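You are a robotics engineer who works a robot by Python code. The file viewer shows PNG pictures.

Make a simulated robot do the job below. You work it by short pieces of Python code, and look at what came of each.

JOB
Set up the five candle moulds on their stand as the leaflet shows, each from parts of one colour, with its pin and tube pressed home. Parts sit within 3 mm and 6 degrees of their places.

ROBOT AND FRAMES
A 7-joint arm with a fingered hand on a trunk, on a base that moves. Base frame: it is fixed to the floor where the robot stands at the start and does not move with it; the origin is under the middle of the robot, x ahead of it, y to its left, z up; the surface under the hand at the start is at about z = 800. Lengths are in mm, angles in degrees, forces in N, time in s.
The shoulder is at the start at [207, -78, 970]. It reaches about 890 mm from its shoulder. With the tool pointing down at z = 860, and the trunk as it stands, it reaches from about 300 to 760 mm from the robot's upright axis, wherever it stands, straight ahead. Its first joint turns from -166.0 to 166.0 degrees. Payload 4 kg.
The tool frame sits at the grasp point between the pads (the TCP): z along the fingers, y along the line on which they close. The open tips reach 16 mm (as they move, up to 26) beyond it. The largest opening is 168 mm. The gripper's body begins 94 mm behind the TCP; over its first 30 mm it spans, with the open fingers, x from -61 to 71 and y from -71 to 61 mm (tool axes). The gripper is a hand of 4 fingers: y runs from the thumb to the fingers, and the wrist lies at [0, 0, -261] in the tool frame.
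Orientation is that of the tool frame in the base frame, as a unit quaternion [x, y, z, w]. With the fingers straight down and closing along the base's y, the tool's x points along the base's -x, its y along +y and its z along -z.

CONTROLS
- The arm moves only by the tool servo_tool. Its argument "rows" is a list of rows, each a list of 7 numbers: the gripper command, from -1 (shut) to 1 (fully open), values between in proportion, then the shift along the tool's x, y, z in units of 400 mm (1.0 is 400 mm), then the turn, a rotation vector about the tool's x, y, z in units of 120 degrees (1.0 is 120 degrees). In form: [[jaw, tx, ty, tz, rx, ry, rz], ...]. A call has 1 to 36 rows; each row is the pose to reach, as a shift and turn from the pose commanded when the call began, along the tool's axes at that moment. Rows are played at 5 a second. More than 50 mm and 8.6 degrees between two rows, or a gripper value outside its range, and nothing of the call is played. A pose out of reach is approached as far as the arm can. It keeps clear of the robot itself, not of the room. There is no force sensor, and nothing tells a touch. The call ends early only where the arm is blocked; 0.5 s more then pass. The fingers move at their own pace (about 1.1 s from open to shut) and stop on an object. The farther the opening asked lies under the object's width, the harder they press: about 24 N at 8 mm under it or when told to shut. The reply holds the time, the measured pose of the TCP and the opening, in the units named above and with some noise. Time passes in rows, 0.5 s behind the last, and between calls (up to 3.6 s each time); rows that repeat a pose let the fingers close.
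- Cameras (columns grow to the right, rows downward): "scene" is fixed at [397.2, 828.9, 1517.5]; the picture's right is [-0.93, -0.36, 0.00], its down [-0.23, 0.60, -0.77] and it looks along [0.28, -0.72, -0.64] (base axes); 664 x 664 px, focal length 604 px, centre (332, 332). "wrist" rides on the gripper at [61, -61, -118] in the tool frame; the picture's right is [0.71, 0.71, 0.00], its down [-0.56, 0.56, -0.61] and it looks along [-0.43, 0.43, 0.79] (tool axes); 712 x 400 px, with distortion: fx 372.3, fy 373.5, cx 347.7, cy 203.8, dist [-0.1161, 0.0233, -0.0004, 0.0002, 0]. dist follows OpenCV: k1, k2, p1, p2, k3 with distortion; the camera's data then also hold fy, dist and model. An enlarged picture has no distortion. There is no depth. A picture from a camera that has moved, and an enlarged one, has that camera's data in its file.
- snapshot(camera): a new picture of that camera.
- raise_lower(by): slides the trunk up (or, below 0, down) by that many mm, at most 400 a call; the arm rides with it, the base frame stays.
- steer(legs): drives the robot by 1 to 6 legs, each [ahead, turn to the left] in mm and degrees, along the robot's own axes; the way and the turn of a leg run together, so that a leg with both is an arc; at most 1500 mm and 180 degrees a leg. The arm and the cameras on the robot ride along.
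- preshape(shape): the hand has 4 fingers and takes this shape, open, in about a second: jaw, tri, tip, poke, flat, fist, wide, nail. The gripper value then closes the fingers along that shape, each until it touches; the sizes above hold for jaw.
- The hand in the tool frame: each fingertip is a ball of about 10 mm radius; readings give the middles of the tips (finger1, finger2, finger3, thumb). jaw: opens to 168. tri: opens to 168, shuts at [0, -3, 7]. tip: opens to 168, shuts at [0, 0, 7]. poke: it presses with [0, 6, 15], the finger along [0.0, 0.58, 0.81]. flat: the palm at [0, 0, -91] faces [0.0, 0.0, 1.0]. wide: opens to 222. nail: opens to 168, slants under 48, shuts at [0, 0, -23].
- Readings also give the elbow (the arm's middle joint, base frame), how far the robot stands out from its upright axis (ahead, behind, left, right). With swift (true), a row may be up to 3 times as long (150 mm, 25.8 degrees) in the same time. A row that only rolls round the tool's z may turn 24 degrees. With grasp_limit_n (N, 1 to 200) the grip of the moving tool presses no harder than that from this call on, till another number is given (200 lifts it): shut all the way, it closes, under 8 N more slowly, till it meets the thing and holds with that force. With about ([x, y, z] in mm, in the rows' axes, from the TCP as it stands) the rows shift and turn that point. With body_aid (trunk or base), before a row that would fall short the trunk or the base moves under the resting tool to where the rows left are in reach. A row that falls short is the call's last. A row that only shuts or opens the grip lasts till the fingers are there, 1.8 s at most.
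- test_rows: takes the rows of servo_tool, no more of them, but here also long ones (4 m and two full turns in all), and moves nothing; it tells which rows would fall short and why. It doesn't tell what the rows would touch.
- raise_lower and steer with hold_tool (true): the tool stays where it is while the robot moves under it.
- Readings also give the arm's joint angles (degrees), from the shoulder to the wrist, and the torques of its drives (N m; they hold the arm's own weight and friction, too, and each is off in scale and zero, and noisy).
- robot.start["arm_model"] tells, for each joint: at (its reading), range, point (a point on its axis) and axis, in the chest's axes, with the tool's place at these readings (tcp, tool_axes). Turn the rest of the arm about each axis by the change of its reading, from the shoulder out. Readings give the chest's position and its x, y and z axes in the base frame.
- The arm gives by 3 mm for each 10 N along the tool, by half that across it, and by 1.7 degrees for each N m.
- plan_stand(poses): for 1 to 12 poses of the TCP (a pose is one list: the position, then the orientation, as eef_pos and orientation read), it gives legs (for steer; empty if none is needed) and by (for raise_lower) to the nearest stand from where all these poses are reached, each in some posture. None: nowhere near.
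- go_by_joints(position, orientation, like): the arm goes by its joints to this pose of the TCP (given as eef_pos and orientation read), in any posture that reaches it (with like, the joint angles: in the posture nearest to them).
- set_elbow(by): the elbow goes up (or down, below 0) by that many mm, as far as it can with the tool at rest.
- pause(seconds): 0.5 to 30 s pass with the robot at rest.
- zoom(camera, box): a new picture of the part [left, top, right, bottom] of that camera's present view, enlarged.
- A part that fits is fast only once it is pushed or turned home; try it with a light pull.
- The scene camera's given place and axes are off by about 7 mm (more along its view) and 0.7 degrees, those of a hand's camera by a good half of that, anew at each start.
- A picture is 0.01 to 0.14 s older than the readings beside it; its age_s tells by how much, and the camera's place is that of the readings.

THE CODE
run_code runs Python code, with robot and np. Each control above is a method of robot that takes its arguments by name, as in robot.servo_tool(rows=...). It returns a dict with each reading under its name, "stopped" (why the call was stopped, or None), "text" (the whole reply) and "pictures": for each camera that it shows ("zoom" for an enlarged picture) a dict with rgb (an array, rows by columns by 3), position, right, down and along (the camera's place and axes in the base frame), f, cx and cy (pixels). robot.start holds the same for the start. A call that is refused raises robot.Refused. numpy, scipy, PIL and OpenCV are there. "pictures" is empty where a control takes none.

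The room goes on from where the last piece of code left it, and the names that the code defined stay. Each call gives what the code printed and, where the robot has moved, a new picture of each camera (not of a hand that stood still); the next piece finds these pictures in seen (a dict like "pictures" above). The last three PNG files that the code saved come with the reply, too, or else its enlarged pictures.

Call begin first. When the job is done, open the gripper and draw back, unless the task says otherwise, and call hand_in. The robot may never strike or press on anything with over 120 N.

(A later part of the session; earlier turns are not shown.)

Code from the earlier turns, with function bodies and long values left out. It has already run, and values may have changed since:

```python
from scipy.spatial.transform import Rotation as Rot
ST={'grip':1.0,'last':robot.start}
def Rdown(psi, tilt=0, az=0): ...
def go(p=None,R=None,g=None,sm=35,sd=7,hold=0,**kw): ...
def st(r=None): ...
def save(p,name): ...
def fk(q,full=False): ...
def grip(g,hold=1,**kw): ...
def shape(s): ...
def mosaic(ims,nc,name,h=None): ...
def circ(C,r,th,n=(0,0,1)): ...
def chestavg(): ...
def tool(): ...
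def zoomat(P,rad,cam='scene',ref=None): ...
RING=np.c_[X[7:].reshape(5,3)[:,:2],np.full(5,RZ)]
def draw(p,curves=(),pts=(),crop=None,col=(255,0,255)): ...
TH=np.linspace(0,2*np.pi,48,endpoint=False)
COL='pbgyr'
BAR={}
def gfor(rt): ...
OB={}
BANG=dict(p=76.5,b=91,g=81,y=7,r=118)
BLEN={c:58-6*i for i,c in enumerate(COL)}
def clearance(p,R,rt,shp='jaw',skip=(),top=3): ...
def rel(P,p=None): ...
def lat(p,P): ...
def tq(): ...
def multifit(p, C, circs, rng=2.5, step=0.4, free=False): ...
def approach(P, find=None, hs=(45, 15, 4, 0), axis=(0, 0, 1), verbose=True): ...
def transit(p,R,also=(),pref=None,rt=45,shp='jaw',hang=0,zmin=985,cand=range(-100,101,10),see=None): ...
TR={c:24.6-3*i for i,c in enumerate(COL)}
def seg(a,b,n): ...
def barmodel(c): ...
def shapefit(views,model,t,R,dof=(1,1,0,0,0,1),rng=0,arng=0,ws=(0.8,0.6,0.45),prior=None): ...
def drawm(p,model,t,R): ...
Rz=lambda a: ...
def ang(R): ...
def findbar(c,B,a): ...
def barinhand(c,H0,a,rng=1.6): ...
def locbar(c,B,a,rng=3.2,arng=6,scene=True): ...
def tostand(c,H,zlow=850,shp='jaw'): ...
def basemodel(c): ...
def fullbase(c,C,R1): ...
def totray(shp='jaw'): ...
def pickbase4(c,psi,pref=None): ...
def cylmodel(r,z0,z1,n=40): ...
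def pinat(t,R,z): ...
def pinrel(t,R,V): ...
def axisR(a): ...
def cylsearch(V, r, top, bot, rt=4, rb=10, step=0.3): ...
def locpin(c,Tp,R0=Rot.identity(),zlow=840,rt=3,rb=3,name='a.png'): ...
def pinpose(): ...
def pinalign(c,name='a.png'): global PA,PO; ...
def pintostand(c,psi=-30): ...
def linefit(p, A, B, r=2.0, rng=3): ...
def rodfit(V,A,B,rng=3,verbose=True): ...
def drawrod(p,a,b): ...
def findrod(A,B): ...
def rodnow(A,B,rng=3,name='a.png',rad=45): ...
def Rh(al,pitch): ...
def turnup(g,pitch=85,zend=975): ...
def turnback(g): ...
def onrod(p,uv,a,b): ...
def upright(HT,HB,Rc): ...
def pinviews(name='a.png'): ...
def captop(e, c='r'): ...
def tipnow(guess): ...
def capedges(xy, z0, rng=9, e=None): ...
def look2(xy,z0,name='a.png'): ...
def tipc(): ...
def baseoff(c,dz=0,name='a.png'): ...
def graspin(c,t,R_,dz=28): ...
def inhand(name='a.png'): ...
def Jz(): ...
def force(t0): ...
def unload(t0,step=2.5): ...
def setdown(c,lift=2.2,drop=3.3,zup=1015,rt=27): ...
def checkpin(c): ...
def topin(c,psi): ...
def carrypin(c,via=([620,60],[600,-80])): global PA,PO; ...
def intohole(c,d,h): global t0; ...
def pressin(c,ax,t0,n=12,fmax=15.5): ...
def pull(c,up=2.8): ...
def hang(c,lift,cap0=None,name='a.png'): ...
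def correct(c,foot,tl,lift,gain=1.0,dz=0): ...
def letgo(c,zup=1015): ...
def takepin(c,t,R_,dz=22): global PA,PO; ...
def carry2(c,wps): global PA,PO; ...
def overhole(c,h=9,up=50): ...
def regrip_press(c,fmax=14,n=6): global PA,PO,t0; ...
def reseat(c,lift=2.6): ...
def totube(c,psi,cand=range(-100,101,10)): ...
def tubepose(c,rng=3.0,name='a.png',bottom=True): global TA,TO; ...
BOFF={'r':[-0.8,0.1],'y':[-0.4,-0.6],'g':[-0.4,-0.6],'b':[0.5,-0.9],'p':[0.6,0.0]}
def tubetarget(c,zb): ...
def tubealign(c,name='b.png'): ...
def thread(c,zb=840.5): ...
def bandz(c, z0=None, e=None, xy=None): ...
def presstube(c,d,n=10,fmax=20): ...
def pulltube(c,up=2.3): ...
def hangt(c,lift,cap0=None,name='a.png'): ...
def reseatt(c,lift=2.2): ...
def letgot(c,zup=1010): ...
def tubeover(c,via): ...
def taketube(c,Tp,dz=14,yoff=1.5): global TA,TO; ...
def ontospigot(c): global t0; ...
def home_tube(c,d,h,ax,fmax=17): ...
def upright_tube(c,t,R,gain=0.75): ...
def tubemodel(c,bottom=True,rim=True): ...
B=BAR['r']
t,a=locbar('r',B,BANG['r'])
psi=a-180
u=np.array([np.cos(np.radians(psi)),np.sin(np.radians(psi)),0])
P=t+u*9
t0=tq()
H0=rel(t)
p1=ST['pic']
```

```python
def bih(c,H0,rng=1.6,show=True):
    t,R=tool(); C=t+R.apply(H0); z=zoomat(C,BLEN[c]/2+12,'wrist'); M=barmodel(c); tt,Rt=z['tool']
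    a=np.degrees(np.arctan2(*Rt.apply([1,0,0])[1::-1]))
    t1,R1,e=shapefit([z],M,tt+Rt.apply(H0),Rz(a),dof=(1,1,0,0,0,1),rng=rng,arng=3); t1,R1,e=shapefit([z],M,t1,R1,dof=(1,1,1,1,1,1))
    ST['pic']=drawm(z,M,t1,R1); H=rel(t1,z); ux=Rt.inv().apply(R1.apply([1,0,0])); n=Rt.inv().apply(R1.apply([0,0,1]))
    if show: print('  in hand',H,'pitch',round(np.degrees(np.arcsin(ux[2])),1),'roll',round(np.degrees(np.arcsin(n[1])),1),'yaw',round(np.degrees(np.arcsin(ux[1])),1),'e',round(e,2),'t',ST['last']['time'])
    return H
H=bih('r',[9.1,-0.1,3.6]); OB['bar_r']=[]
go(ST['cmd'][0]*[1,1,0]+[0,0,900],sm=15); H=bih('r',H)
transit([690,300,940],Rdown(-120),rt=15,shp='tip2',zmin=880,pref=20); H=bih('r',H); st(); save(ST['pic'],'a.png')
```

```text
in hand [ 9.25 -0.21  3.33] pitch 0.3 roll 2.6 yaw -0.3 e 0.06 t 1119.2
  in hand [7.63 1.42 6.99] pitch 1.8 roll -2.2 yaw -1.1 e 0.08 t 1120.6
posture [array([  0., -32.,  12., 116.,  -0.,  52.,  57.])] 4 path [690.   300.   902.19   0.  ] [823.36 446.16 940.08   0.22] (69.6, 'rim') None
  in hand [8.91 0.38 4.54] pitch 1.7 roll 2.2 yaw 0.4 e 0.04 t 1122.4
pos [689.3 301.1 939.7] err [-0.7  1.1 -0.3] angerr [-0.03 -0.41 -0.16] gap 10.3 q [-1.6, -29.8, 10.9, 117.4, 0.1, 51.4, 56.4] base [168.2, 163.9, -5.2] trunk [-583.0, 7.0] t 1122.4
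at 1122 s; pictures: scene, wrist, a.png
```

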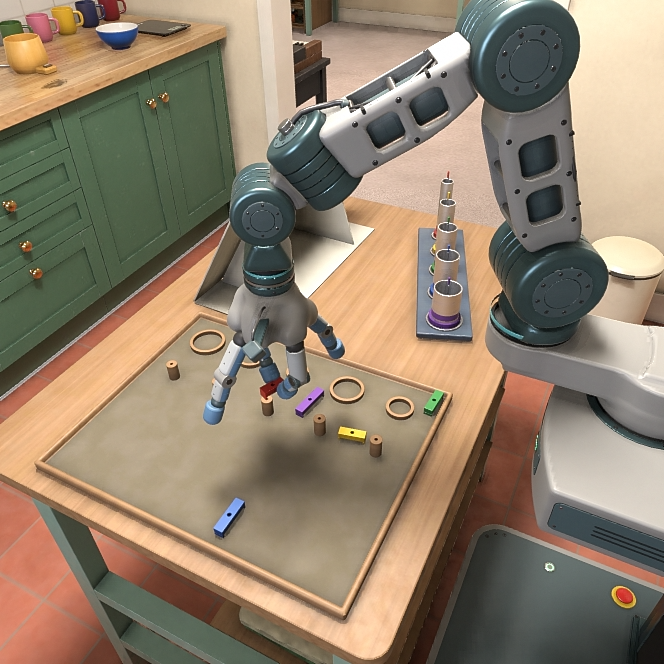

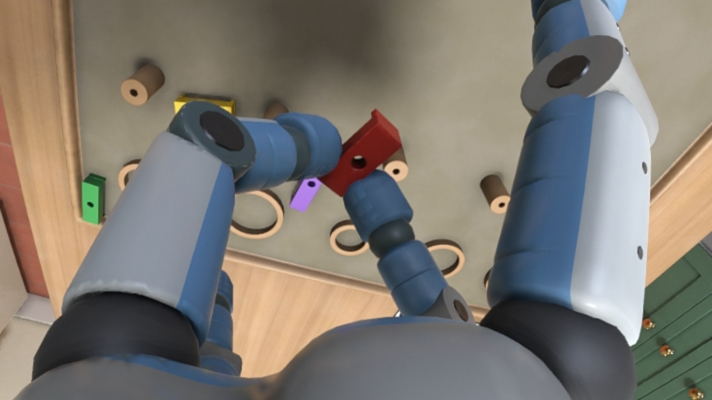

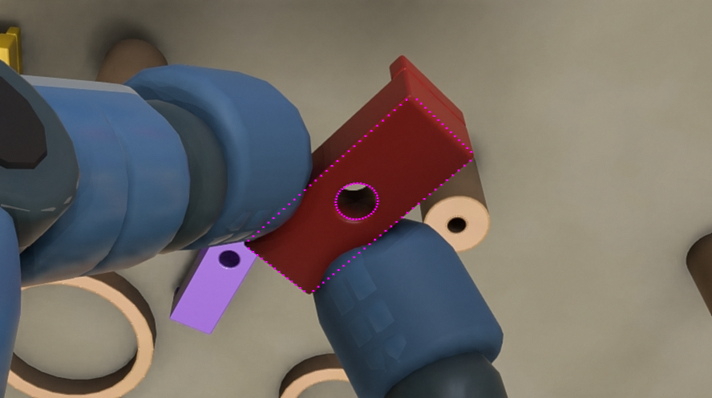

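```python
def bih(c,H0,y0=-0.25,rng=1.6,show=True):
    t,R=tool(); C=t+R.apply(H0); z=zoomat(C,BLEN[c]/2+12,'wrist'); M=barmodel(c); tt,Rt=z['tool']
    a=np.degrees(np.arctan2(*Rt.apply([1,0,0])[1::-1]))
    t1,R1,e=shapefit([z],M,tt+Rt.apply(H0),Rz(a),dof=(1,1,0,0,0,1),rng=rng,arng=3); t1,R1,e=shapefit([z],M,t1,R1,dof=(1,1,1,1,1,1))
    ST['pic']=drawm(z,M,t1,R1); H=rel(t1,z); ux=Rt.inv().apply(R1.apply([1,0,0])); n=Rt.inv().apply(R1.apply([0,0,1]))
    cam=rel(z['position'],z); H2=cam+(H-cam)*(y0-cam[1])/(H[1]-cam[1])
    if show: print('  in hand',H2,'free',H,'pitch',round(np.degrees(np.arcsin(ux[2])),1),'roll',round(np.degrees(np.arcsin(n[1])),1),'yaw',round(np.degrees(np.arcsin(ux[1])),1),'e',round(e,2),'t',ST['last']['time'])
    return H2
PS=-165.25; RB=Rdown(PS); H=np.array([9.25,-0.25,3.5])
go([680,280,1030],sm=25)
PT=np.r_[RING[4][:2]+BOFF['r'][:2],969.3]; P=PT-RB.apply(H); P[2]=1025
transit([620,0,1035],Rdown(-150),rt=15,shp='tip2',pref=40)
transit(P,RB,also=[(P*[1,1,0]+[0,0,962],RB)],rt=15,shp='tip2',pref=50,see=PT,hang=18); st(); H=bih('r',H)
mosaic([ST['pic'],zoomat(PT+[0,0,10],55)],2,'a.png',h=500)
```

```text
Traceback (most recent call last):
  File "code53", line 13, in posture
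    q,e=ikq1(pp,RR,q1); qs.append(q)
        ~~~~^^^^^^^^^^
  File "code38", line 9, in ikq1
    s=least_squares(f,x0,bounds=(lo[1:],hi[1:])); return np.r_[q1,s.x],np.linalg.norm(s.fun[:6])
  File "code38", line 7, in f
    a,M=fk(np.r_[q1,x]); return np.r_[a-pl,200*Rot.from_matrix(M@Ml.T).as_rotvec(),0.002*x[3]]
        ~~^^^^^^^^^^^^^
  File "code10", line 10, in fk
    pts.append(R@PT[i]+t); Ri=rod(AXn[i],np.radians(q[i]-AT[i]))
               ~^~~~~~
ValueError: matmul: Input operand 1 does not have enough dimensions (has 0, gufunc core with signature (n?,k),(k,m?)->(n?,m?) requires 1)
at 1124 s; pictures: scene, wrist
```

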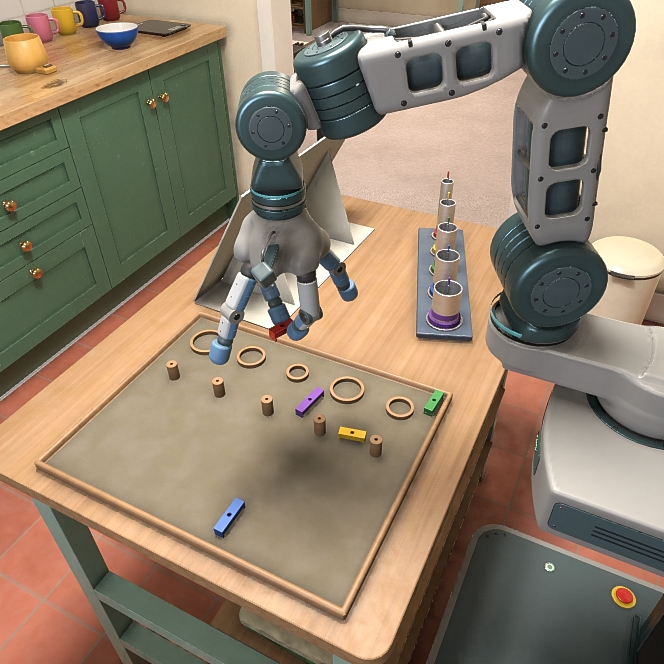

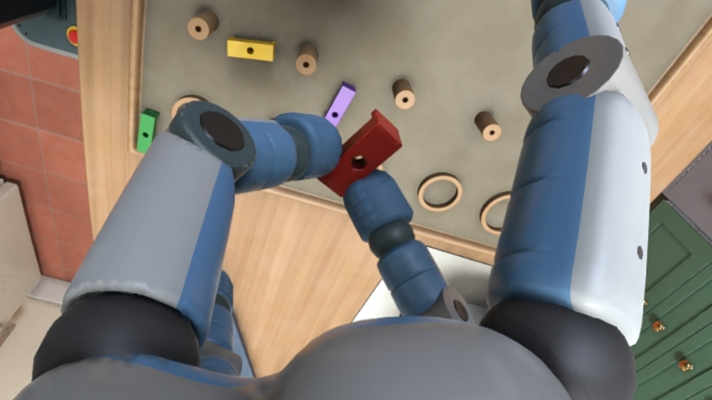

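```python
am=robot.start['arm_model']; print(am if not isinstance(am,dict) else {k:(v if k!='joints' else v[:2]) for k,v in am.items()})
import types,dis
used={}
def gl(code):
    s=set(i.argval for i in dis.get_instructions(code) if i.opname=='LOAD_GLOBAL')
    for k in code.co_consts:
        if isinstance(k,types.CodeType): s|=gl(k)
    return s
for n,f in list(globals().items()):
    if isinstance(f,types.FunctionType) and f.__globals__ is globals():
        for g_ in gl(f.__code__):
            if g_ in globals() and not callable(globals()[g_]) and not isinstance(globals()[g_],types.ModuleType): used.setdefault(g_,[]).append(n)
print({k:v[:3] for k,v in used.items()})
```

```text
{'at': [27.95, -12.01, -10.22, 94.73, 0.01, 95.49, -105.95], 'range': [[-164.0, 164.0], [-135.0, 135.0], [-84.0, 118.0], [2.0, 147.0], [-84.0, 84.0], [-115.0, 115.0], [-172.0, 172.0]], 'point': [[60.0, 0.0, -159.7], [206.6, -77.8, -79.7], [206.6, -77.8, 0.1], [195.9, -74.7, 264.6], [395.0, -131.6, 320.6], [466.7, -152.1, 327.8], [466.7, -152.1, 257.8]], 'axis': [[0.0, 0.0, -1.0], [0.0, 0.0, -1.0], [0.2746, 0.9616, 0.0], [0.2746, 0.9616, 0.0], [0.0921, -0.0263, -0.9954], [0.2747, 0.9615, 0.0], [0.0, 0.0, -1.0]], 'slides': [False, False, False, False, False, False, False], 'tcp': [466.7, -152.1, 67.0], 'tool_axes': [[-1.0, -0.0001, 0.0], [-0.0001, 1.0, 0.0], [0.0, 0.0, -1.0]]}
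{'LOG': ['upd'], 'CH': ['upd', 'chestavg'], 'ST': ['upd', 'sync', 'play'], 'R0': ['Rdown'], 'robot': ['play', 'test', 'gj'], 'CAMR': ['camR', 'view', 'fromtool'], 'CAMP': ['campose', 'view', 'fromtool'], 'TAX': ['fk'], 'PT': ['fk'], 'TCP0': ['fk'], 'AT': ['fk'], 'AXn': ['fk'], 'RG': ['ik', 'ikq1', 'margin'], 'ex': ['rectify', 'leafzoom'], 'ey': ['rectify', 'leafzoom'], 'bl': ['rectify', 'leafzoom'], 'S0': ['zoomat'], 'CC': ['fix'], 'OBS': ['ringres', 'ringres2'], 'WT': ['fuse'], 'PTS': ['sres'], 'SRO': ['sres'], 'SR': ['sres'], 'RZ': ['sres', 'setbase'], 'RINGR': ['sres', 'ringloc', 'heldbase'], 'RING': ['sres', 'ringloc', 'heldbase'], 'SZ': ['views_of'], 'SUR': ['views_of'], 'BLEN': ['barob', 'barmodel', 'bih'], 'OB': ['clearance', 'setbase', 'checkpin'], 'COL': ['seebase', 'whereami', 'heldbase'], 'BASE': ['report', 'pickbase4'], 'TH': ['heldbase', 'multifit', 'show'], 'RS': ['basealign', 'checkbase', 'setbase'], 'S1': ['sight'], 'TR': ['findtube', 'tubeinhand', 'rimcircs'], 'PA': ['pinpose', 'pintostand', 'carrypin'], 'PO': ['pinpose', 'pintostand', 'takepin'], 'ZB': ['pinalign', 'pintostand', 'look2'], 'PL': ['pinalign', 'pintostand', 'pressin'], 'G2': ['turnback'], 'HT': ['pinviews'], 'C': ['pinviews'], 'HB': ['pinviews'], 't0': ['setdown', 'intohole', 'pull'], 'HOLD': ['topin'], 'ims': ['carry2'], 'TUBE': ['totube'], 'TL': ['totube', 'tubemodel', 'tubepose'], 'TA': ['tubepose', 'tubetarget', 'tubeover'], 'TO': ['tubepose', 'tubetarget', 'tubeover'], 'BOFF': ['tubetarget', 'tubeover', 'tubealign']}
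at 1124 s; pictures: none, as the robot has not moved
```

```python
PT=np.array(am['point'],float); c_,C_=chestavg(); print(c_+C_@fk(np.array(ST['last']['joint angles']))[0],tool()[0])
assert np.linalg.norm(c_+C_@fk(np.array(ST['last']['joint angles']))[0]-tool()[0])<4
TIP=np.r_[RING[4][:2]+BOFF['r'][:2],969.3]; P=TIP-RB.apply(H); P[2]=1025
transit([620,0,1035],Rdown(-150),rt=15,shp='tip2',pref=40)
transit(P,RB,also=[(P*[1,1,0]+[0,0,962],RB)],rt=15,shp='tip2',pref=50,see=TIP,hang=18); st(); H=bih('r',H)
mosaic([ST['pic'],zoomat(TIP+[0,0,10],55)],2,'a.png',h=500)
```

```text
[ 678.75  280.3  1029.94] [ 678.79  280.35 1029.78]
posture [array([ 40., -36.,  -8., 118.,  -0.,  69.,  51.])] 3 path [ 620.     -0.   1029.94    0.  ] [ 681.92  280.3  1035.      0.1 ] (107.3, 'spin_p') None
posture [array([50., -2., 37., 60.,  0., 83., 22.]), array([50., -2., 39., 69.,  0., 71., 22.])] 0 path [ 605.23 -355.15 1025.      0.  ] [ 662.97    0.2  1049.91    0.11] (38.1, 'spin_r') 123
pos [ 605.  -355.7 1024.1] err [-0.23 -0.55 -0.9 ] angerr [0.21 0.14 0.07] gap 10.2 q [50.5, -2.3, 37.6, 59.5, -0.6, 83.0, 22.5] base [168.2, 163.9, -5.2] trunk [-583.0, 7.0] t 1127.4
  in hand [ 9.82 -0.25  2.61] free [9.15 0.51 4.26] pitch 0.3 roll 0.9 yaw -0.5 e 0.02 t 1127.4
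at 1127 s; pictures: scene, wrist, a.png
```

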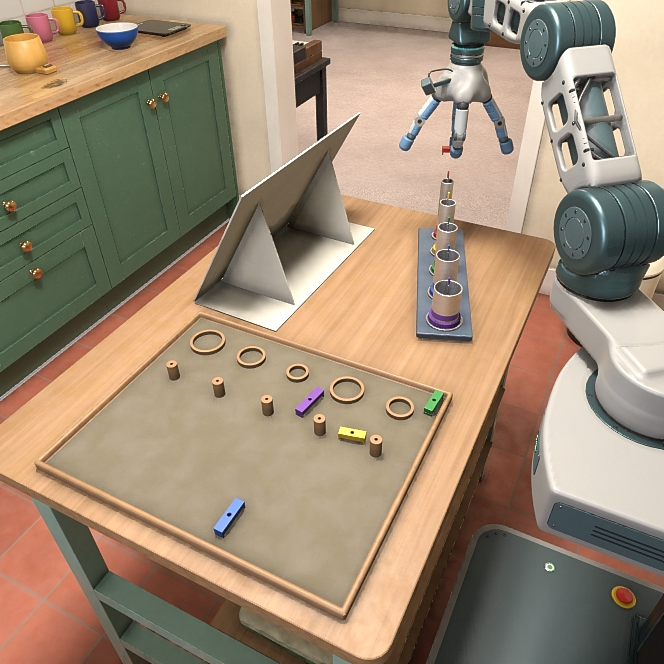

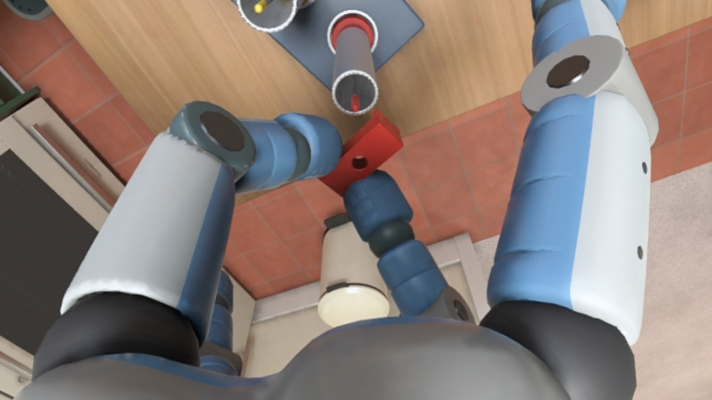

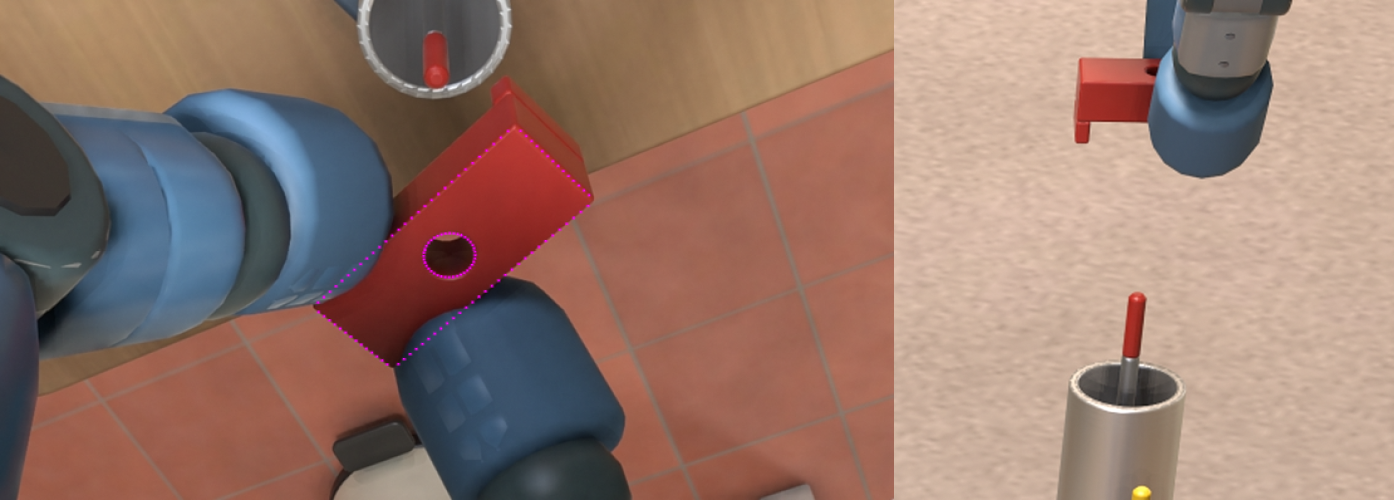

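```python
def capmodel(p,t,R,r=1.9,Ln=11):
    d=t-p['position']; d/=np.linalg.norm(d); l=np.cross([0,0,1],d); l/=np.linalg.norm(l); w=np.cross(d,l); w*=np.sign(w[2])
    th=np.linspace(0,np.pi,25); A=np.c_[r*(np.cos(th)[:,None]*l+np.sin(th)[:,None]*w),-np.sin(th)[:,None]*l+np.cos(th)[:,None]*w]
    return np.r_[A,seg(r*l-[0,0,1],r*l-[0,0,Ln],12),seg(-r*l-[0,0,1],-r*l-[0,0,Ln],12)]
def barend(c,x0=2):
    L=BLEN[c]/2-0.05;w=6.9
    return np.r_[seg([L,-w+1,0],[L,w-1,0],10),seg([L,-w,-1],[L,-w,-8],12),seg([L,-w,-9],[L,-w,-13],6),seg([x0,w,0],[L-1,w,0],14),seg([x0,-w,-8.5],[L-4,-w,-8.5],12)]
def pinrel(c,H,TIPc,scene=True,rng=2.4):
    # place of the pin tip relative to the hole, as each camera sees it
    i=COL.index(c); Cc=TIPc-[0,0,1.9]; z=zoomat(Cc-[0,0,8],TR[c]+4,'wrist') ; tt,Rt=z['tool']; hole=tt+Rt.apply(H)
    t1,_,e=shapefit([z],capmodel,Cc,Rz(0),dof=(1,1,0,0,0,0),rng=rng,arng=0); t2,e2=multifit(z,np.r_[t1[:2],TIPc[2]-22],[(TR[c],0),(TR[c]-1.5,0)],rng=2)
    im=drawm(z,capmodel,t1,Rz(0)); im=draw(dict(z,rgb=im),[circ(t2,TR[c],TH)]); ims=[im]
    print('  wrist: hole',hole,'pin',t1,round(e,2),'rim',t2,round(e2,2),' hole-pin',(hole-t1)[:2],'hole-rim',(hole-t2)[:2])
    out=dict(hole=hole,pin=t1,rim=t2,lw=lat(z,t1))
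    if scene:
        s=zoomat((Cc+hole)/2-[0,0,5],max(55,BLEN[c]/2+15)); Rb=Rt*Rot.from_euler('x',180,degrees=True)
        # bar frame: x along the tool's x, z up, -y toward the scene camera
        M=barend(c).copy()
        if Rb.apply([0,-1,0])@(s['position']-hole)<0: M[:,[1,4]]*=-1
        s1,_,e=shapefit([s],capmodel,Cc,Rz(0),dof=(1,1,0,0,0,0),rng=2.4,arng=0); s2,_,e2=shapefit([s],M,hole,Rb,dof=(1,1,0,0,0,0),rng=2.4,arng=0)
        l=lat(s,s1); ims.append(drawm(dict(s,rgb=drawm(s,capmodel,s1,Rz(0))),M,s2,Rb)); out.update(ls=l,ds=l@(s2-s1)[:2])
        print('  scene: hole',s2,round(e2,2),'pin',s1,round(e,2),'sideways',round(l@(s2-s1)[:2],2),'(wrist gives',round(l@(hole-t1)[:2],2),') along',round(np.array([l[1],-l[0]])@(s2-s1)[:2],2),round(np.array([l[1],-l[0]])@(hole-t1)[:2],2))
    ST['pics']=ims; return out
print(TR)
H=np.array([9.3,0.3,3.9]); o=pinrel('r',H,TIP); mosaic(ST['pics'],2,'a.png',h=600); print([np.array(ST['last']['fingertips'])])
```

```text
{'p': 24.6, 'b': 21.6, 'g': 18.6, 'y': 15.600000000000001, 'r': 12.600000000000001}
  wrist: hole [ 614.98 -352.96 1021.04] pin [ 614.2 -353.3  967.4] 0.06 rim [ 614.47 -353.21  947.3 ] 0.16  hole-pin [0.79 0.34] hole-rim [0.52 0.25]
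  scene: hole [ 614.65 -349.52 1021.04] 0.06 pin [ 614.46 -352.7   967.4 ] 0.01 sideways 0.77 (wrist gives 0.83 ) along -3.09 -0.19
[array([[ 99.1,  -0.1,   4.4],
       [  0.1,  13.6,   5.7],
       [-98.7,   0.4,   4.4],
       [  0.4, -14.5,   5.6]])]
at 1127 s; pictures: a.png
```

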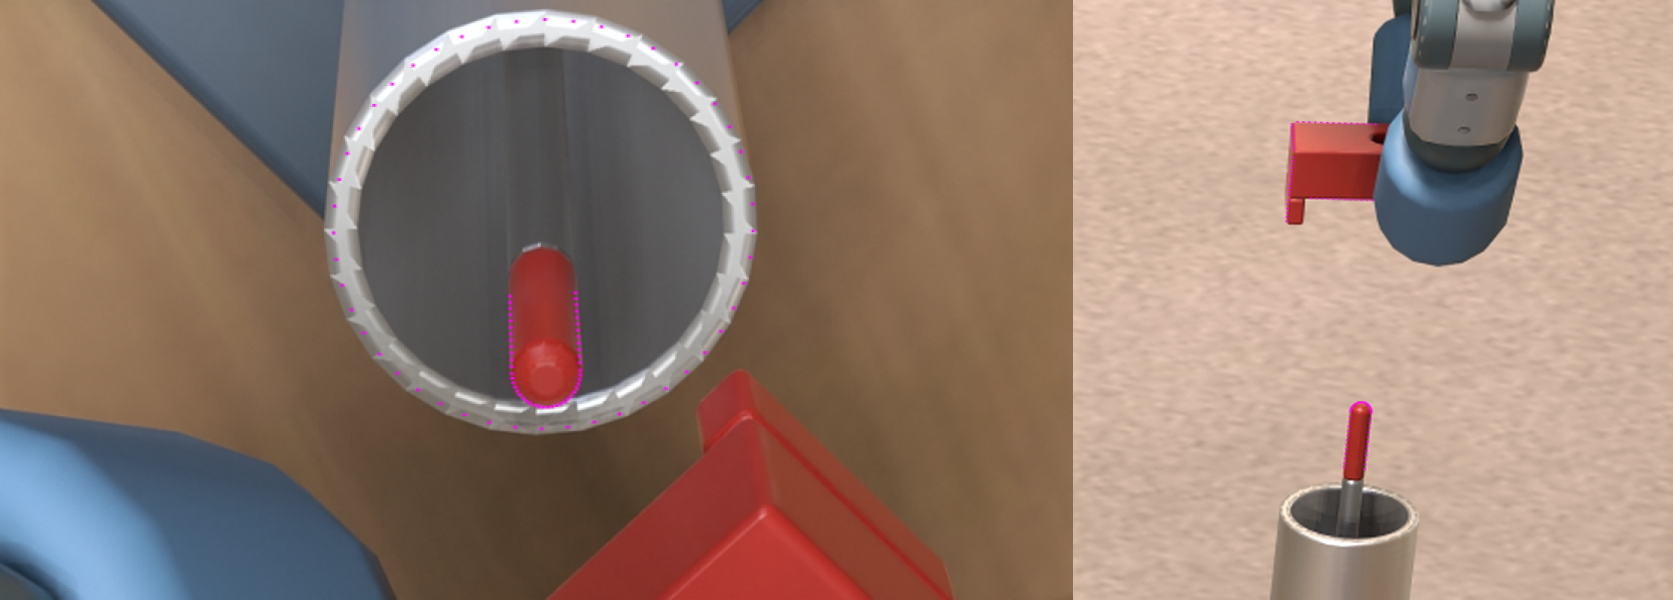

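```python
def holeray(c,H0):
    t,R=tool(); z=zoomat(t+R.apply(H0),BLEN[c]/2+12,'wrist'); M=barmodel(c); tt,Rt=z['tool']; a=np.degrees(np.arctan2(*Rt.apply([1,0,0])[1::-1]))
    t1,R1,e=shapefit([z],M,tt+Rt.apply(H0),Rz(a),dof=(1,1,0,0,0,1),rng=1.2,arng=1.5); t2,R2,e=shapefit([z],M,t1,R1,dof=(1,1,0,1,1,1))
    ux=Rt.inv().apply(R2.apply([1,0,0])); n=Rt.inv().apply(R2.apply([0,0,1])); ST['pic']=drawm(z,M,t2,R2)
    ST['barang']=ang(R2)
    print('  in hand',rel(t2,z),'pitch',round(np.degrees(np.arcsin(ux[2])),1),'roll',round(np.degrees(np.arcsin(n[1])),1),'yaw',round(np.degrees(np.arcsin(ux[1])),1),'az',round(ang(R2),1),'e',round(e,2)); return rel(t2,z),rel(z['position'],z)
def baralign(c,H0,TIPc,use='pin',pr=np.zeros(2)):
    Hh,cam=holeray(c,H0); pic=ST['pic']
    Cc=TIPc-[0,0,1.9]; z=zoomat(Cc-[0,0,12],TR[c]+6,'wrist'); tt,Rt=z['tool']
    t2,e2=multifit(z,np.r_[Cc[:2]-pr,TIPc[2]-22],[(TR[c]+0.4,0),(TR[c]-1.5,0)],rng=1.6); im=draw(z,[circ(t2,TR[c]+0.4,TH),circ(t2,TR[c]-1.5,TH)])
    if use=='pin':
        t1,_,e=shapefit([z],capmodel,Cc,Rz(0),dof=(1,1,0,0,0,0),rng=2.4,arng=0); im=drawm(dict(z,rgb=im),capmodel,t1,Rz(0)); print('  pin',t1,round(e,2),'pin-rim',(t1-t2)[:2],round(e2,2))
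    else: t1=np.r_[t2[:2]+pr,Cc[2]]; print('  pin from rim',t1,round(e2,2))
    hole=tt+Rt.apply(Hh); dw=Rt.apply(Hh-cam); dw/=np.linalg.norm(dw)
    s=zoomat((Cc+hole)/2-[0,0,5],max(55,BLEN[c]/2+15)); Rb=Rt*Rot.from_euler('x',180,degrees=True); M=barend(c).copy()
    if Rb.apply([0,-1,0])@(s['position']-hole)<0: M[:,[1,4]]*=-1
    s1,_,e=shapefit([s],capmodel,Cc,Rz(0),dof=(1,1,0,0,0,0),rng=2.4,arng=0); s2,_,e2=shapefit([s],M,hole,Rb,dof=(1,0,1,0,0,0),rng=2.4,arng=0)
    im2=drawm(dict(s,rgb=drawm(s,capmodel,s1,Rz(0))),M,s2,Rb); ds=s2-s['position']; ds/=np.linalg.norm(ds); ps=s2+(t1-s1)
    A=np.zeros((3,3));b=np.zeros(3)
    for p_,d_ in((hole,dw),(ps,ds)): Mx=np.eye(3)-np.outer(d_,d_); A+=Mx; b+=Mx@p_
    X=np.linalg.solve(A,b); v=X-hole; res=v-dw*(v@dw); l=lat(s,s1)
    print('  scene pin',s1,round(e,2),round(e2,2),'| hole-pin both',(X-t1)[:2],'wrist only',(hole-t1)[:2],'scene sideways',round(l@(s2-s1)[:2],2),'res',round(2*np.linalg.norm(res),2),'H',Rt.inv().apply(X-tt),'gap',round(X[2]-8.5-TIPc[2],1))
    ST['pics']=[pic,im,im2]; return dict(d=(X-t1)[:2],dw=(hole-t1)[:2],pin=t1,rim=t2,H=Rt.inv().apply(X-tt),X=X)
o=baralign('r',np.array([9.1,0.5,4.5]),TIP); mosaic(ST['pics'],3,'a.png',h=400)
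go(ST['cmd'][0]-np.r_[o['d'],8],sm=6,hold=1); o=baralign('r',np.array([9.1,0.5,4.5]),TIP); mosaic(ST['pics'],3,'b.png',h=400)
```

```text
in hand [9.07 0.6  4.5 ] pitch 0.5 roll 0.9 yaw -0.3 az 15.2 e 0.01
  pin [ 614.22 -353.31  967.4 ] 0.07 pin-rim [-0.17 -0.22] 0.09
  scene pin [ 614.36 -352.5   967.4 ] 0.05 0.06 | hole-pin both [ 0.68 -0.21] wrist only [ 0.61 -0.01] scene sideways 0.85 res 0.49 H [9.08 0.82 5.13] gap 42.0
  in hand [9.03 0.46 4.5 ] pitch 0.5 roll 0.2 yaw -0.3 az 15.2 e 0.01
  pin [ 613.59 -352.9   967.4 ] 0.06 pin-rim [-0.18 -0.11] 0.11
  scene pin [ 614.35 -352.47  967.4 ] 0.05 0.07 | hole-pin both [0.74 0.27] wrist only [0.63 0.19] scene sideways 0.87 res 0.21 H [9.16 0.41 4.46] gap 34.6
at 1128 s; pictures: scene, wrist, a.png, b.png
```

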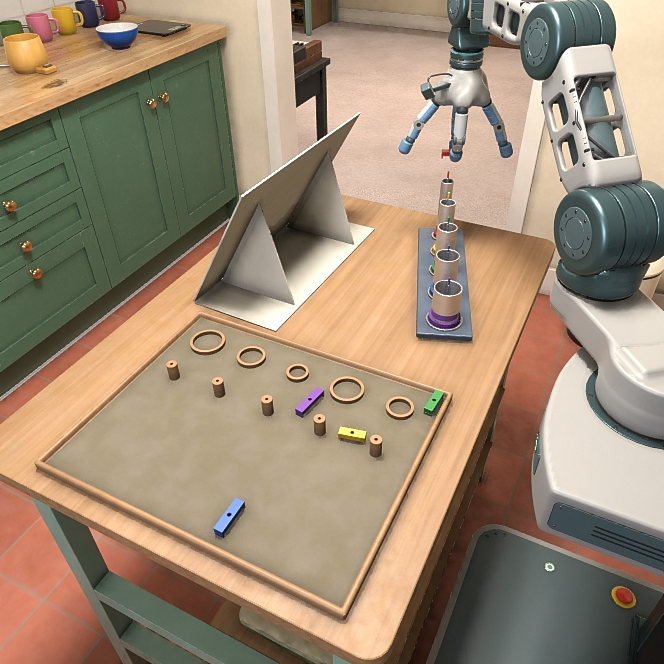

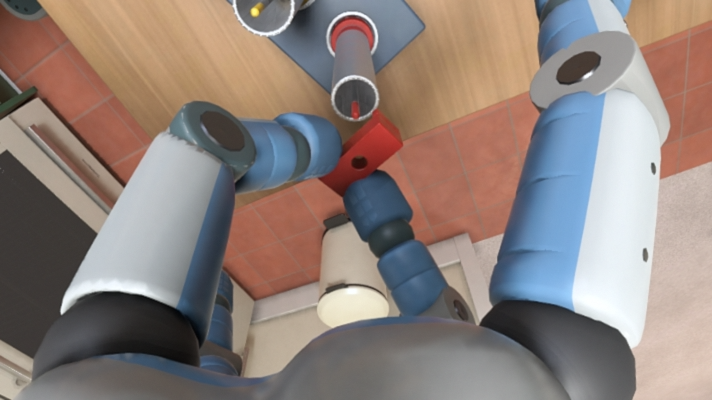

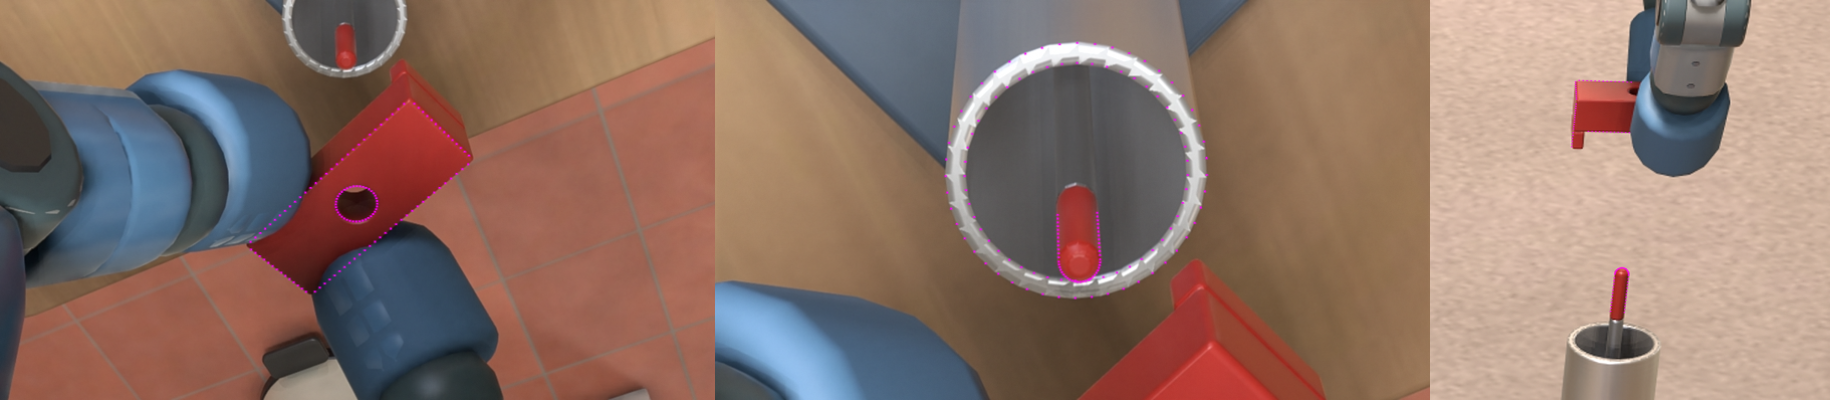

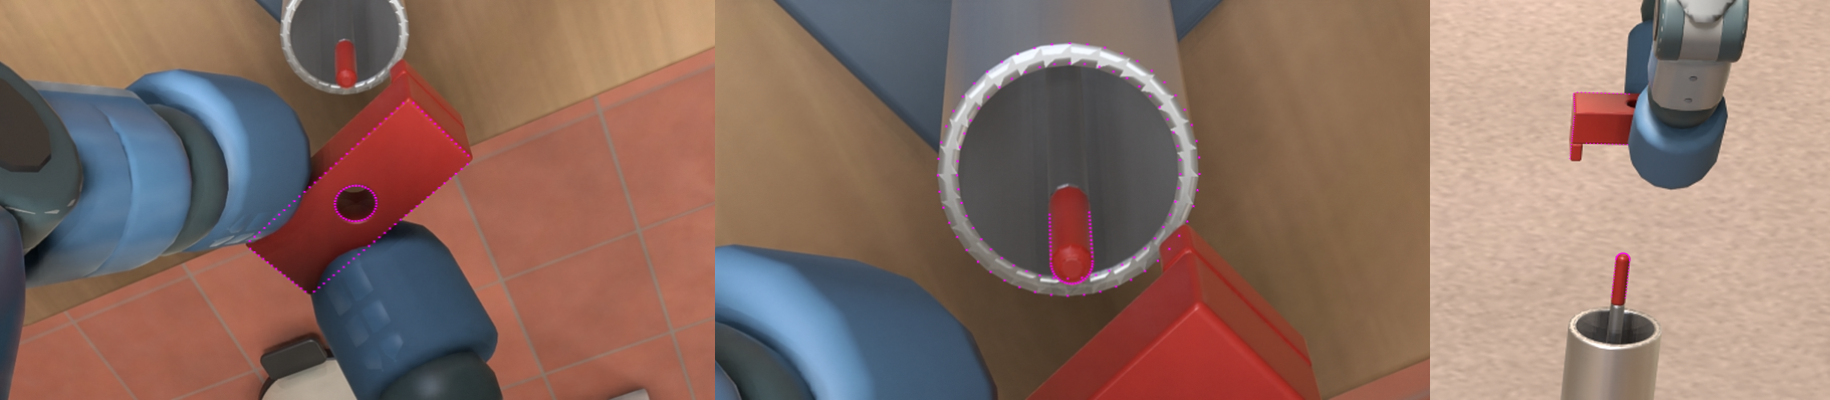

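```python
HR=np.array([9.05,0.5,4.6]); pr=np.array([-0.18,-0.15])
go(ST['cmd'][0]-np.r_[o['d']*0.8,14],sm=6,hold=1); o=baralign('r',HR,TIP,'pin',pr); mosaic(ST['pics'],3,'a.png',h=400)
go(ST['cmd'][0]-np.r_[o['d']*0.6,15],sm=6,hold=1); o=baralign('r',HR,TIP,'rim',pr); mosaic(ST['pics'],3,'b.png',h=400); st()
```

```text
in hand [8.98 0.52 4.6 ] pitch 0.6 roll -0.0 yaw -0.2 az 15.2 e 0.0
  pin [ 614.4  -353.02  967.4 ] 0.07 pin-rim [-0.19  0.17] 0.09
  scene pin [ 614.41 -352.62  967.4 ] 0.0 0.07 | hole-pin both [ 0.29 -0.38] wrist only [ 0.3  -0.38] scene sideways 0.2 res 0.03 H [8.97 0.52 4.58] gap 20.5
  in hand [8.99 0.52 4.6 ] pitch 0.6 roll 0.1 yaw -0.2 az 15.1 e 0.01
  pin from rim [ 613.49 -353.83  967.4 ] 0.17
  scene pin [ 614.46 -352.84  967.4 ] 0.06 0.06 | hole-pin both [0.1  0.57] wrist only [-0.01  0.59] scene sideways 0.36 res 0.35 H [9.09 0.56 4.81] gap 5.8
pos [ 604.5 -355.2  988. ] err [ 0.72 -0.28  0.  ] angerr [0.   0.   0.18] gap 10.2 q [50.5, -2.4, 37.8, 66.4, 0.2, 75.8, 21.9] base [168.2, 163.9, -5.2] trunk [-583.0, 7.0] t 1130.5
at 1130 s; pictures: scene, wrist, a.png, b.png
```

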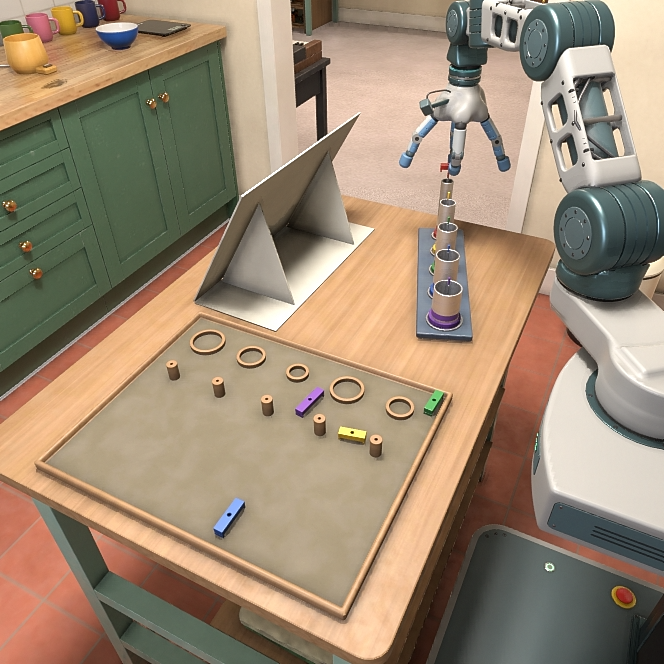

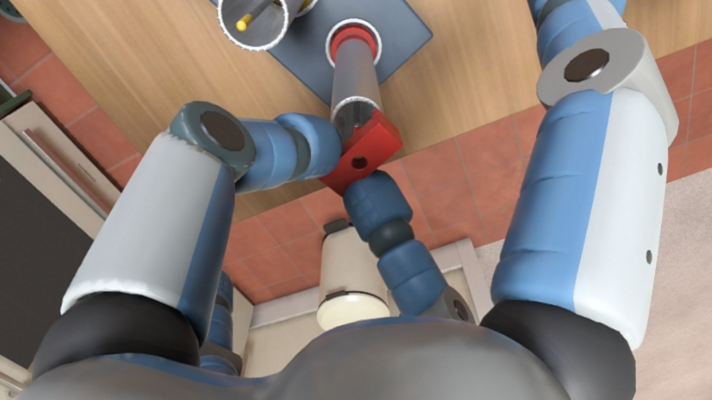

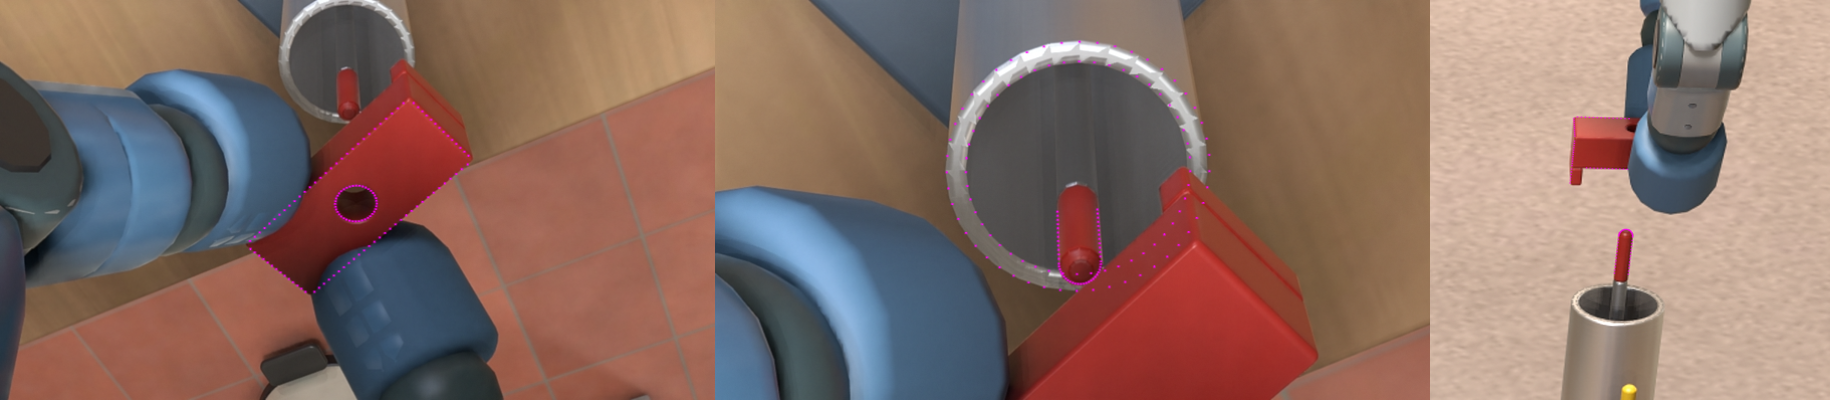

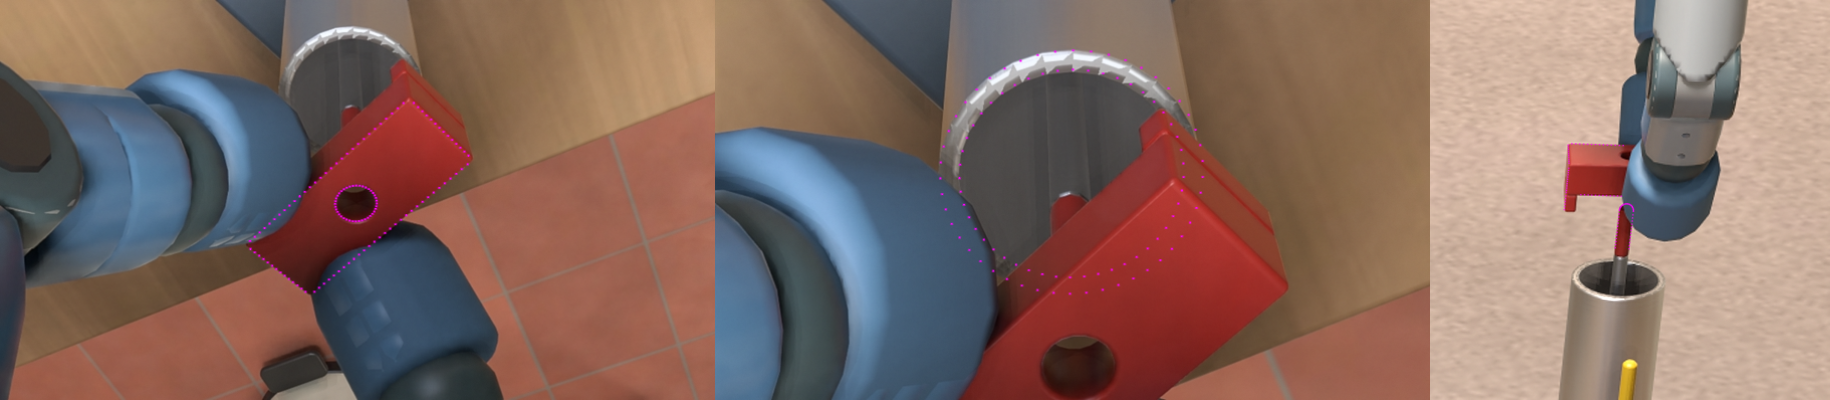

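```python
def barstep(c,H0,dz,dxy=(0,0),t0=None):
    go(ST['cmd'][0]-np.r_[dxy,dz],sm=3,hold=1); F=force(t0); print('z',round(ST['cmd'][0][2],1),tool()[0],'F',round(F,1)); Hh,_=holeray(c,H0); return F,Hh
t0=tq(); pics=[]
for k,dz in enumerate((4.5,4,4,4)):
    F,Hh=barstep('r',HR,dz,o['d']*0.4 if k==0 else (0,0),t0); pics.append(zoomat(tool()[0]+RB.apply(HR),20,'wrist'))
    if F>2 or np.linalg.norm(Hh-HR)>0.9: print('stop'); break
mosaic(pics,2,'a.png',h=380); save(zoomat(TIP-[0,0,8],55),'b.png')
```

```text
z 983.5 [ 603.93 -355.64  984.25] F -0.3
  in hand [8.98 0.52 4.6 ] pitch 0.6 roll -0.1 yaw -0.3 az 15.1 e 0.01
z 979.5 [ 604.89 -354.47  980.45] F 0.6
  in hand [9.   0.52 4.6 ] pitch 0.5 roll 0.2 yaw -0.2 az 15.1 e 0.02
z 975.5 [ 604.61 -355.28  975.59] F 0.1
  in hand [9.   0.52 4.6 ] pitch 0.5 roll 0.2 yaw -0.3 az 15.1 e 0.02
z 971.5 [ 603.8  -354.72  971.96] F -0.2
  in hand [9.01 0.55 4.6 ] pitch 0.6 roll -0.1 yaw -0.4 az 15.3 e 0.01
at 1133 s; pictures: scene, wrist, a.png, b.png
```

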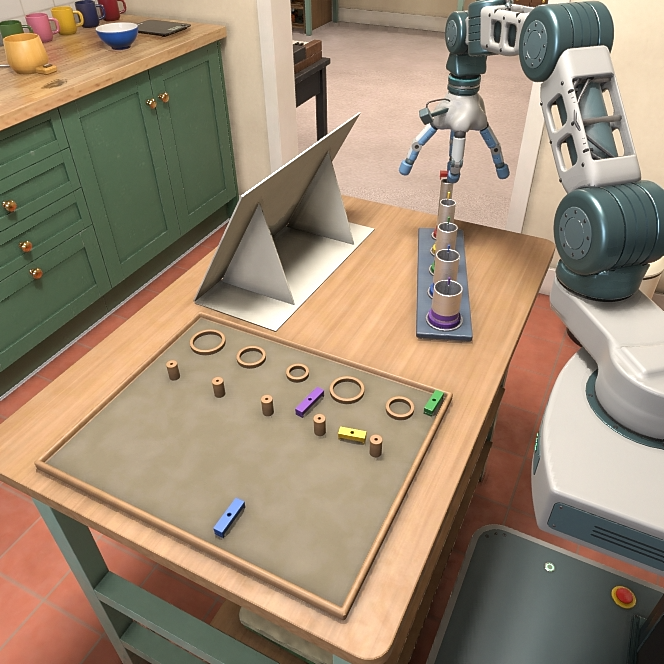

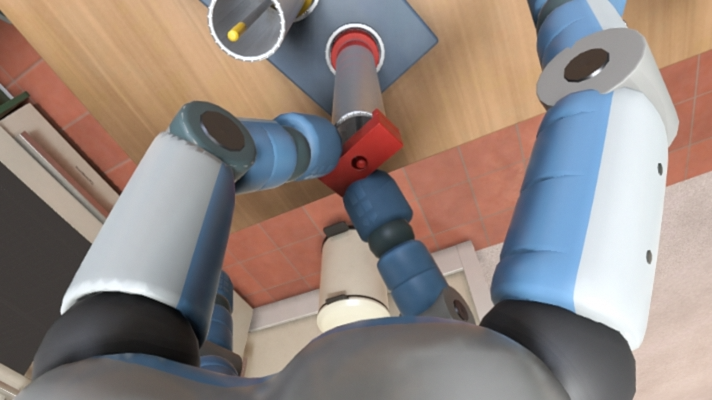

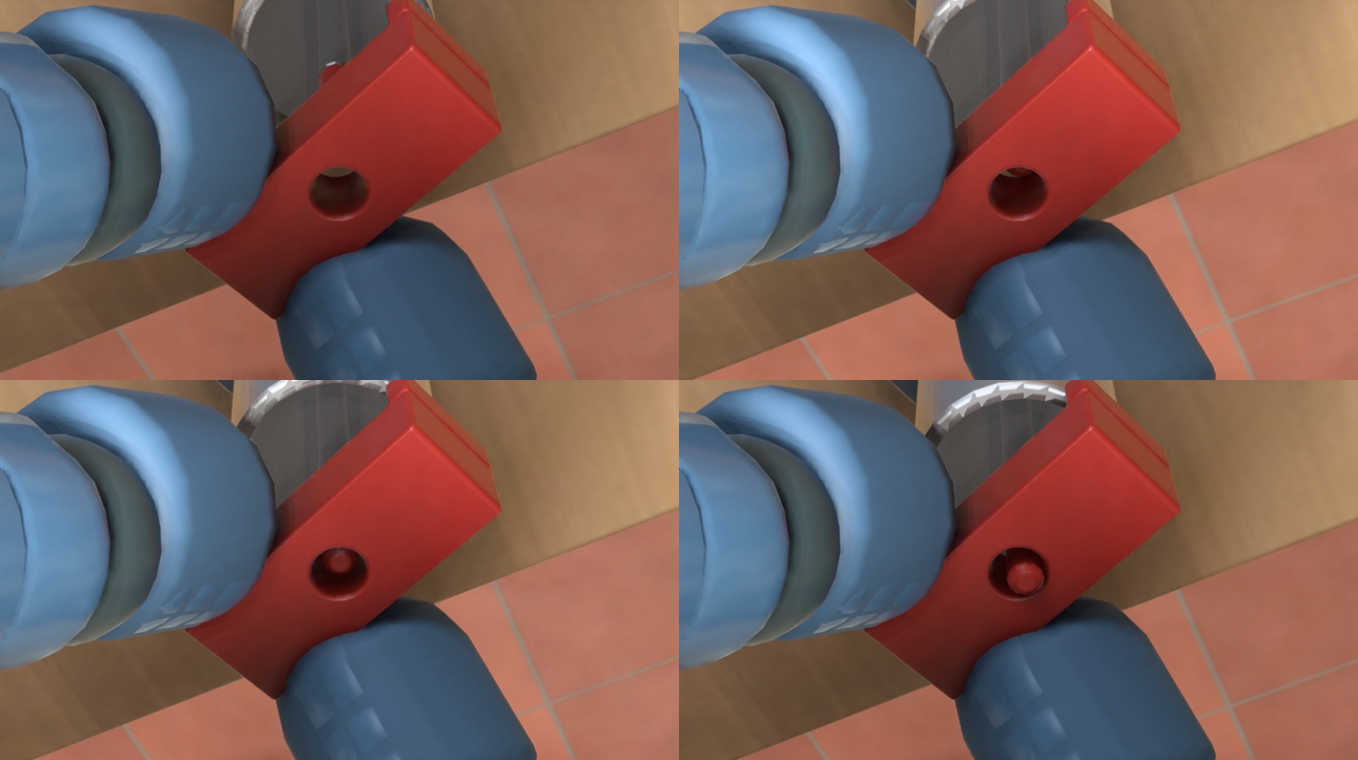

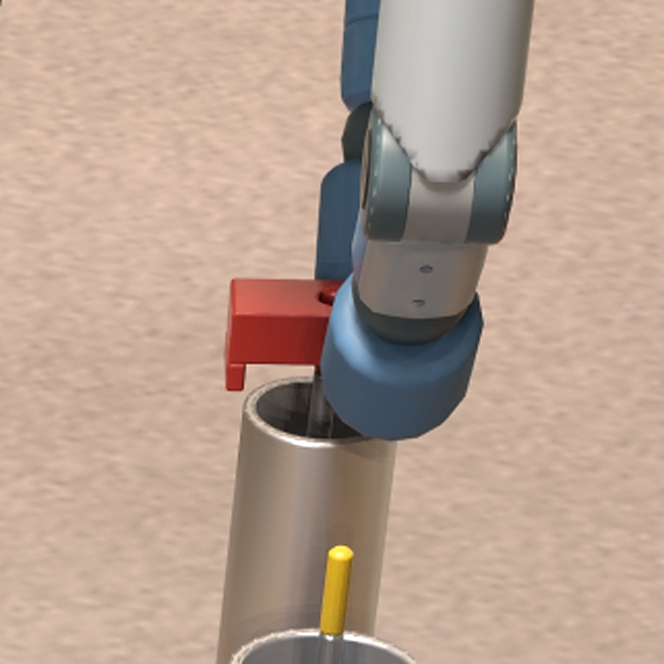

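```python
pics=[]
for k,dz in enumerate((4,2.5,1.2)):
    F,Hh=barstep('r',HR,dz,(0,0),t0); pics+= [zoomat(tool()[0]+RB.apply(HR),20,'wrist'),zoomat(TIP-[0,0,15],55)]
    if F>1.6 or np.linalg.norm(Hh-HR)>0.9: print('stop'); break
mosaic(pics,2,'a.png',h=400)
```

```text
z 967.5 [ 605.66 -354.22  967.65] F -0.2
  in hand [9.01 0.53 4.6 ] pitch 0.5 roll 0.0 yaw -0.3 az 15.2 e 0.01
z 965.0 [ 605.29 -354.47  965.3 ] F 0.3
  in hand [9.   0.54 4.6 ] pitch 0.5 roll -0.2 yaw -0.4 az 15.3 e 0.02
z 963.8 [ 604.84 -354.84  963.95] F -0.1
  in hand [9.01 0.54 4.6 ] pitch 0.4 roll -0.3 yaw -0.4 az 15.4 e 0.03
at 1135 s; pictures: scene, wrist, a.png
```

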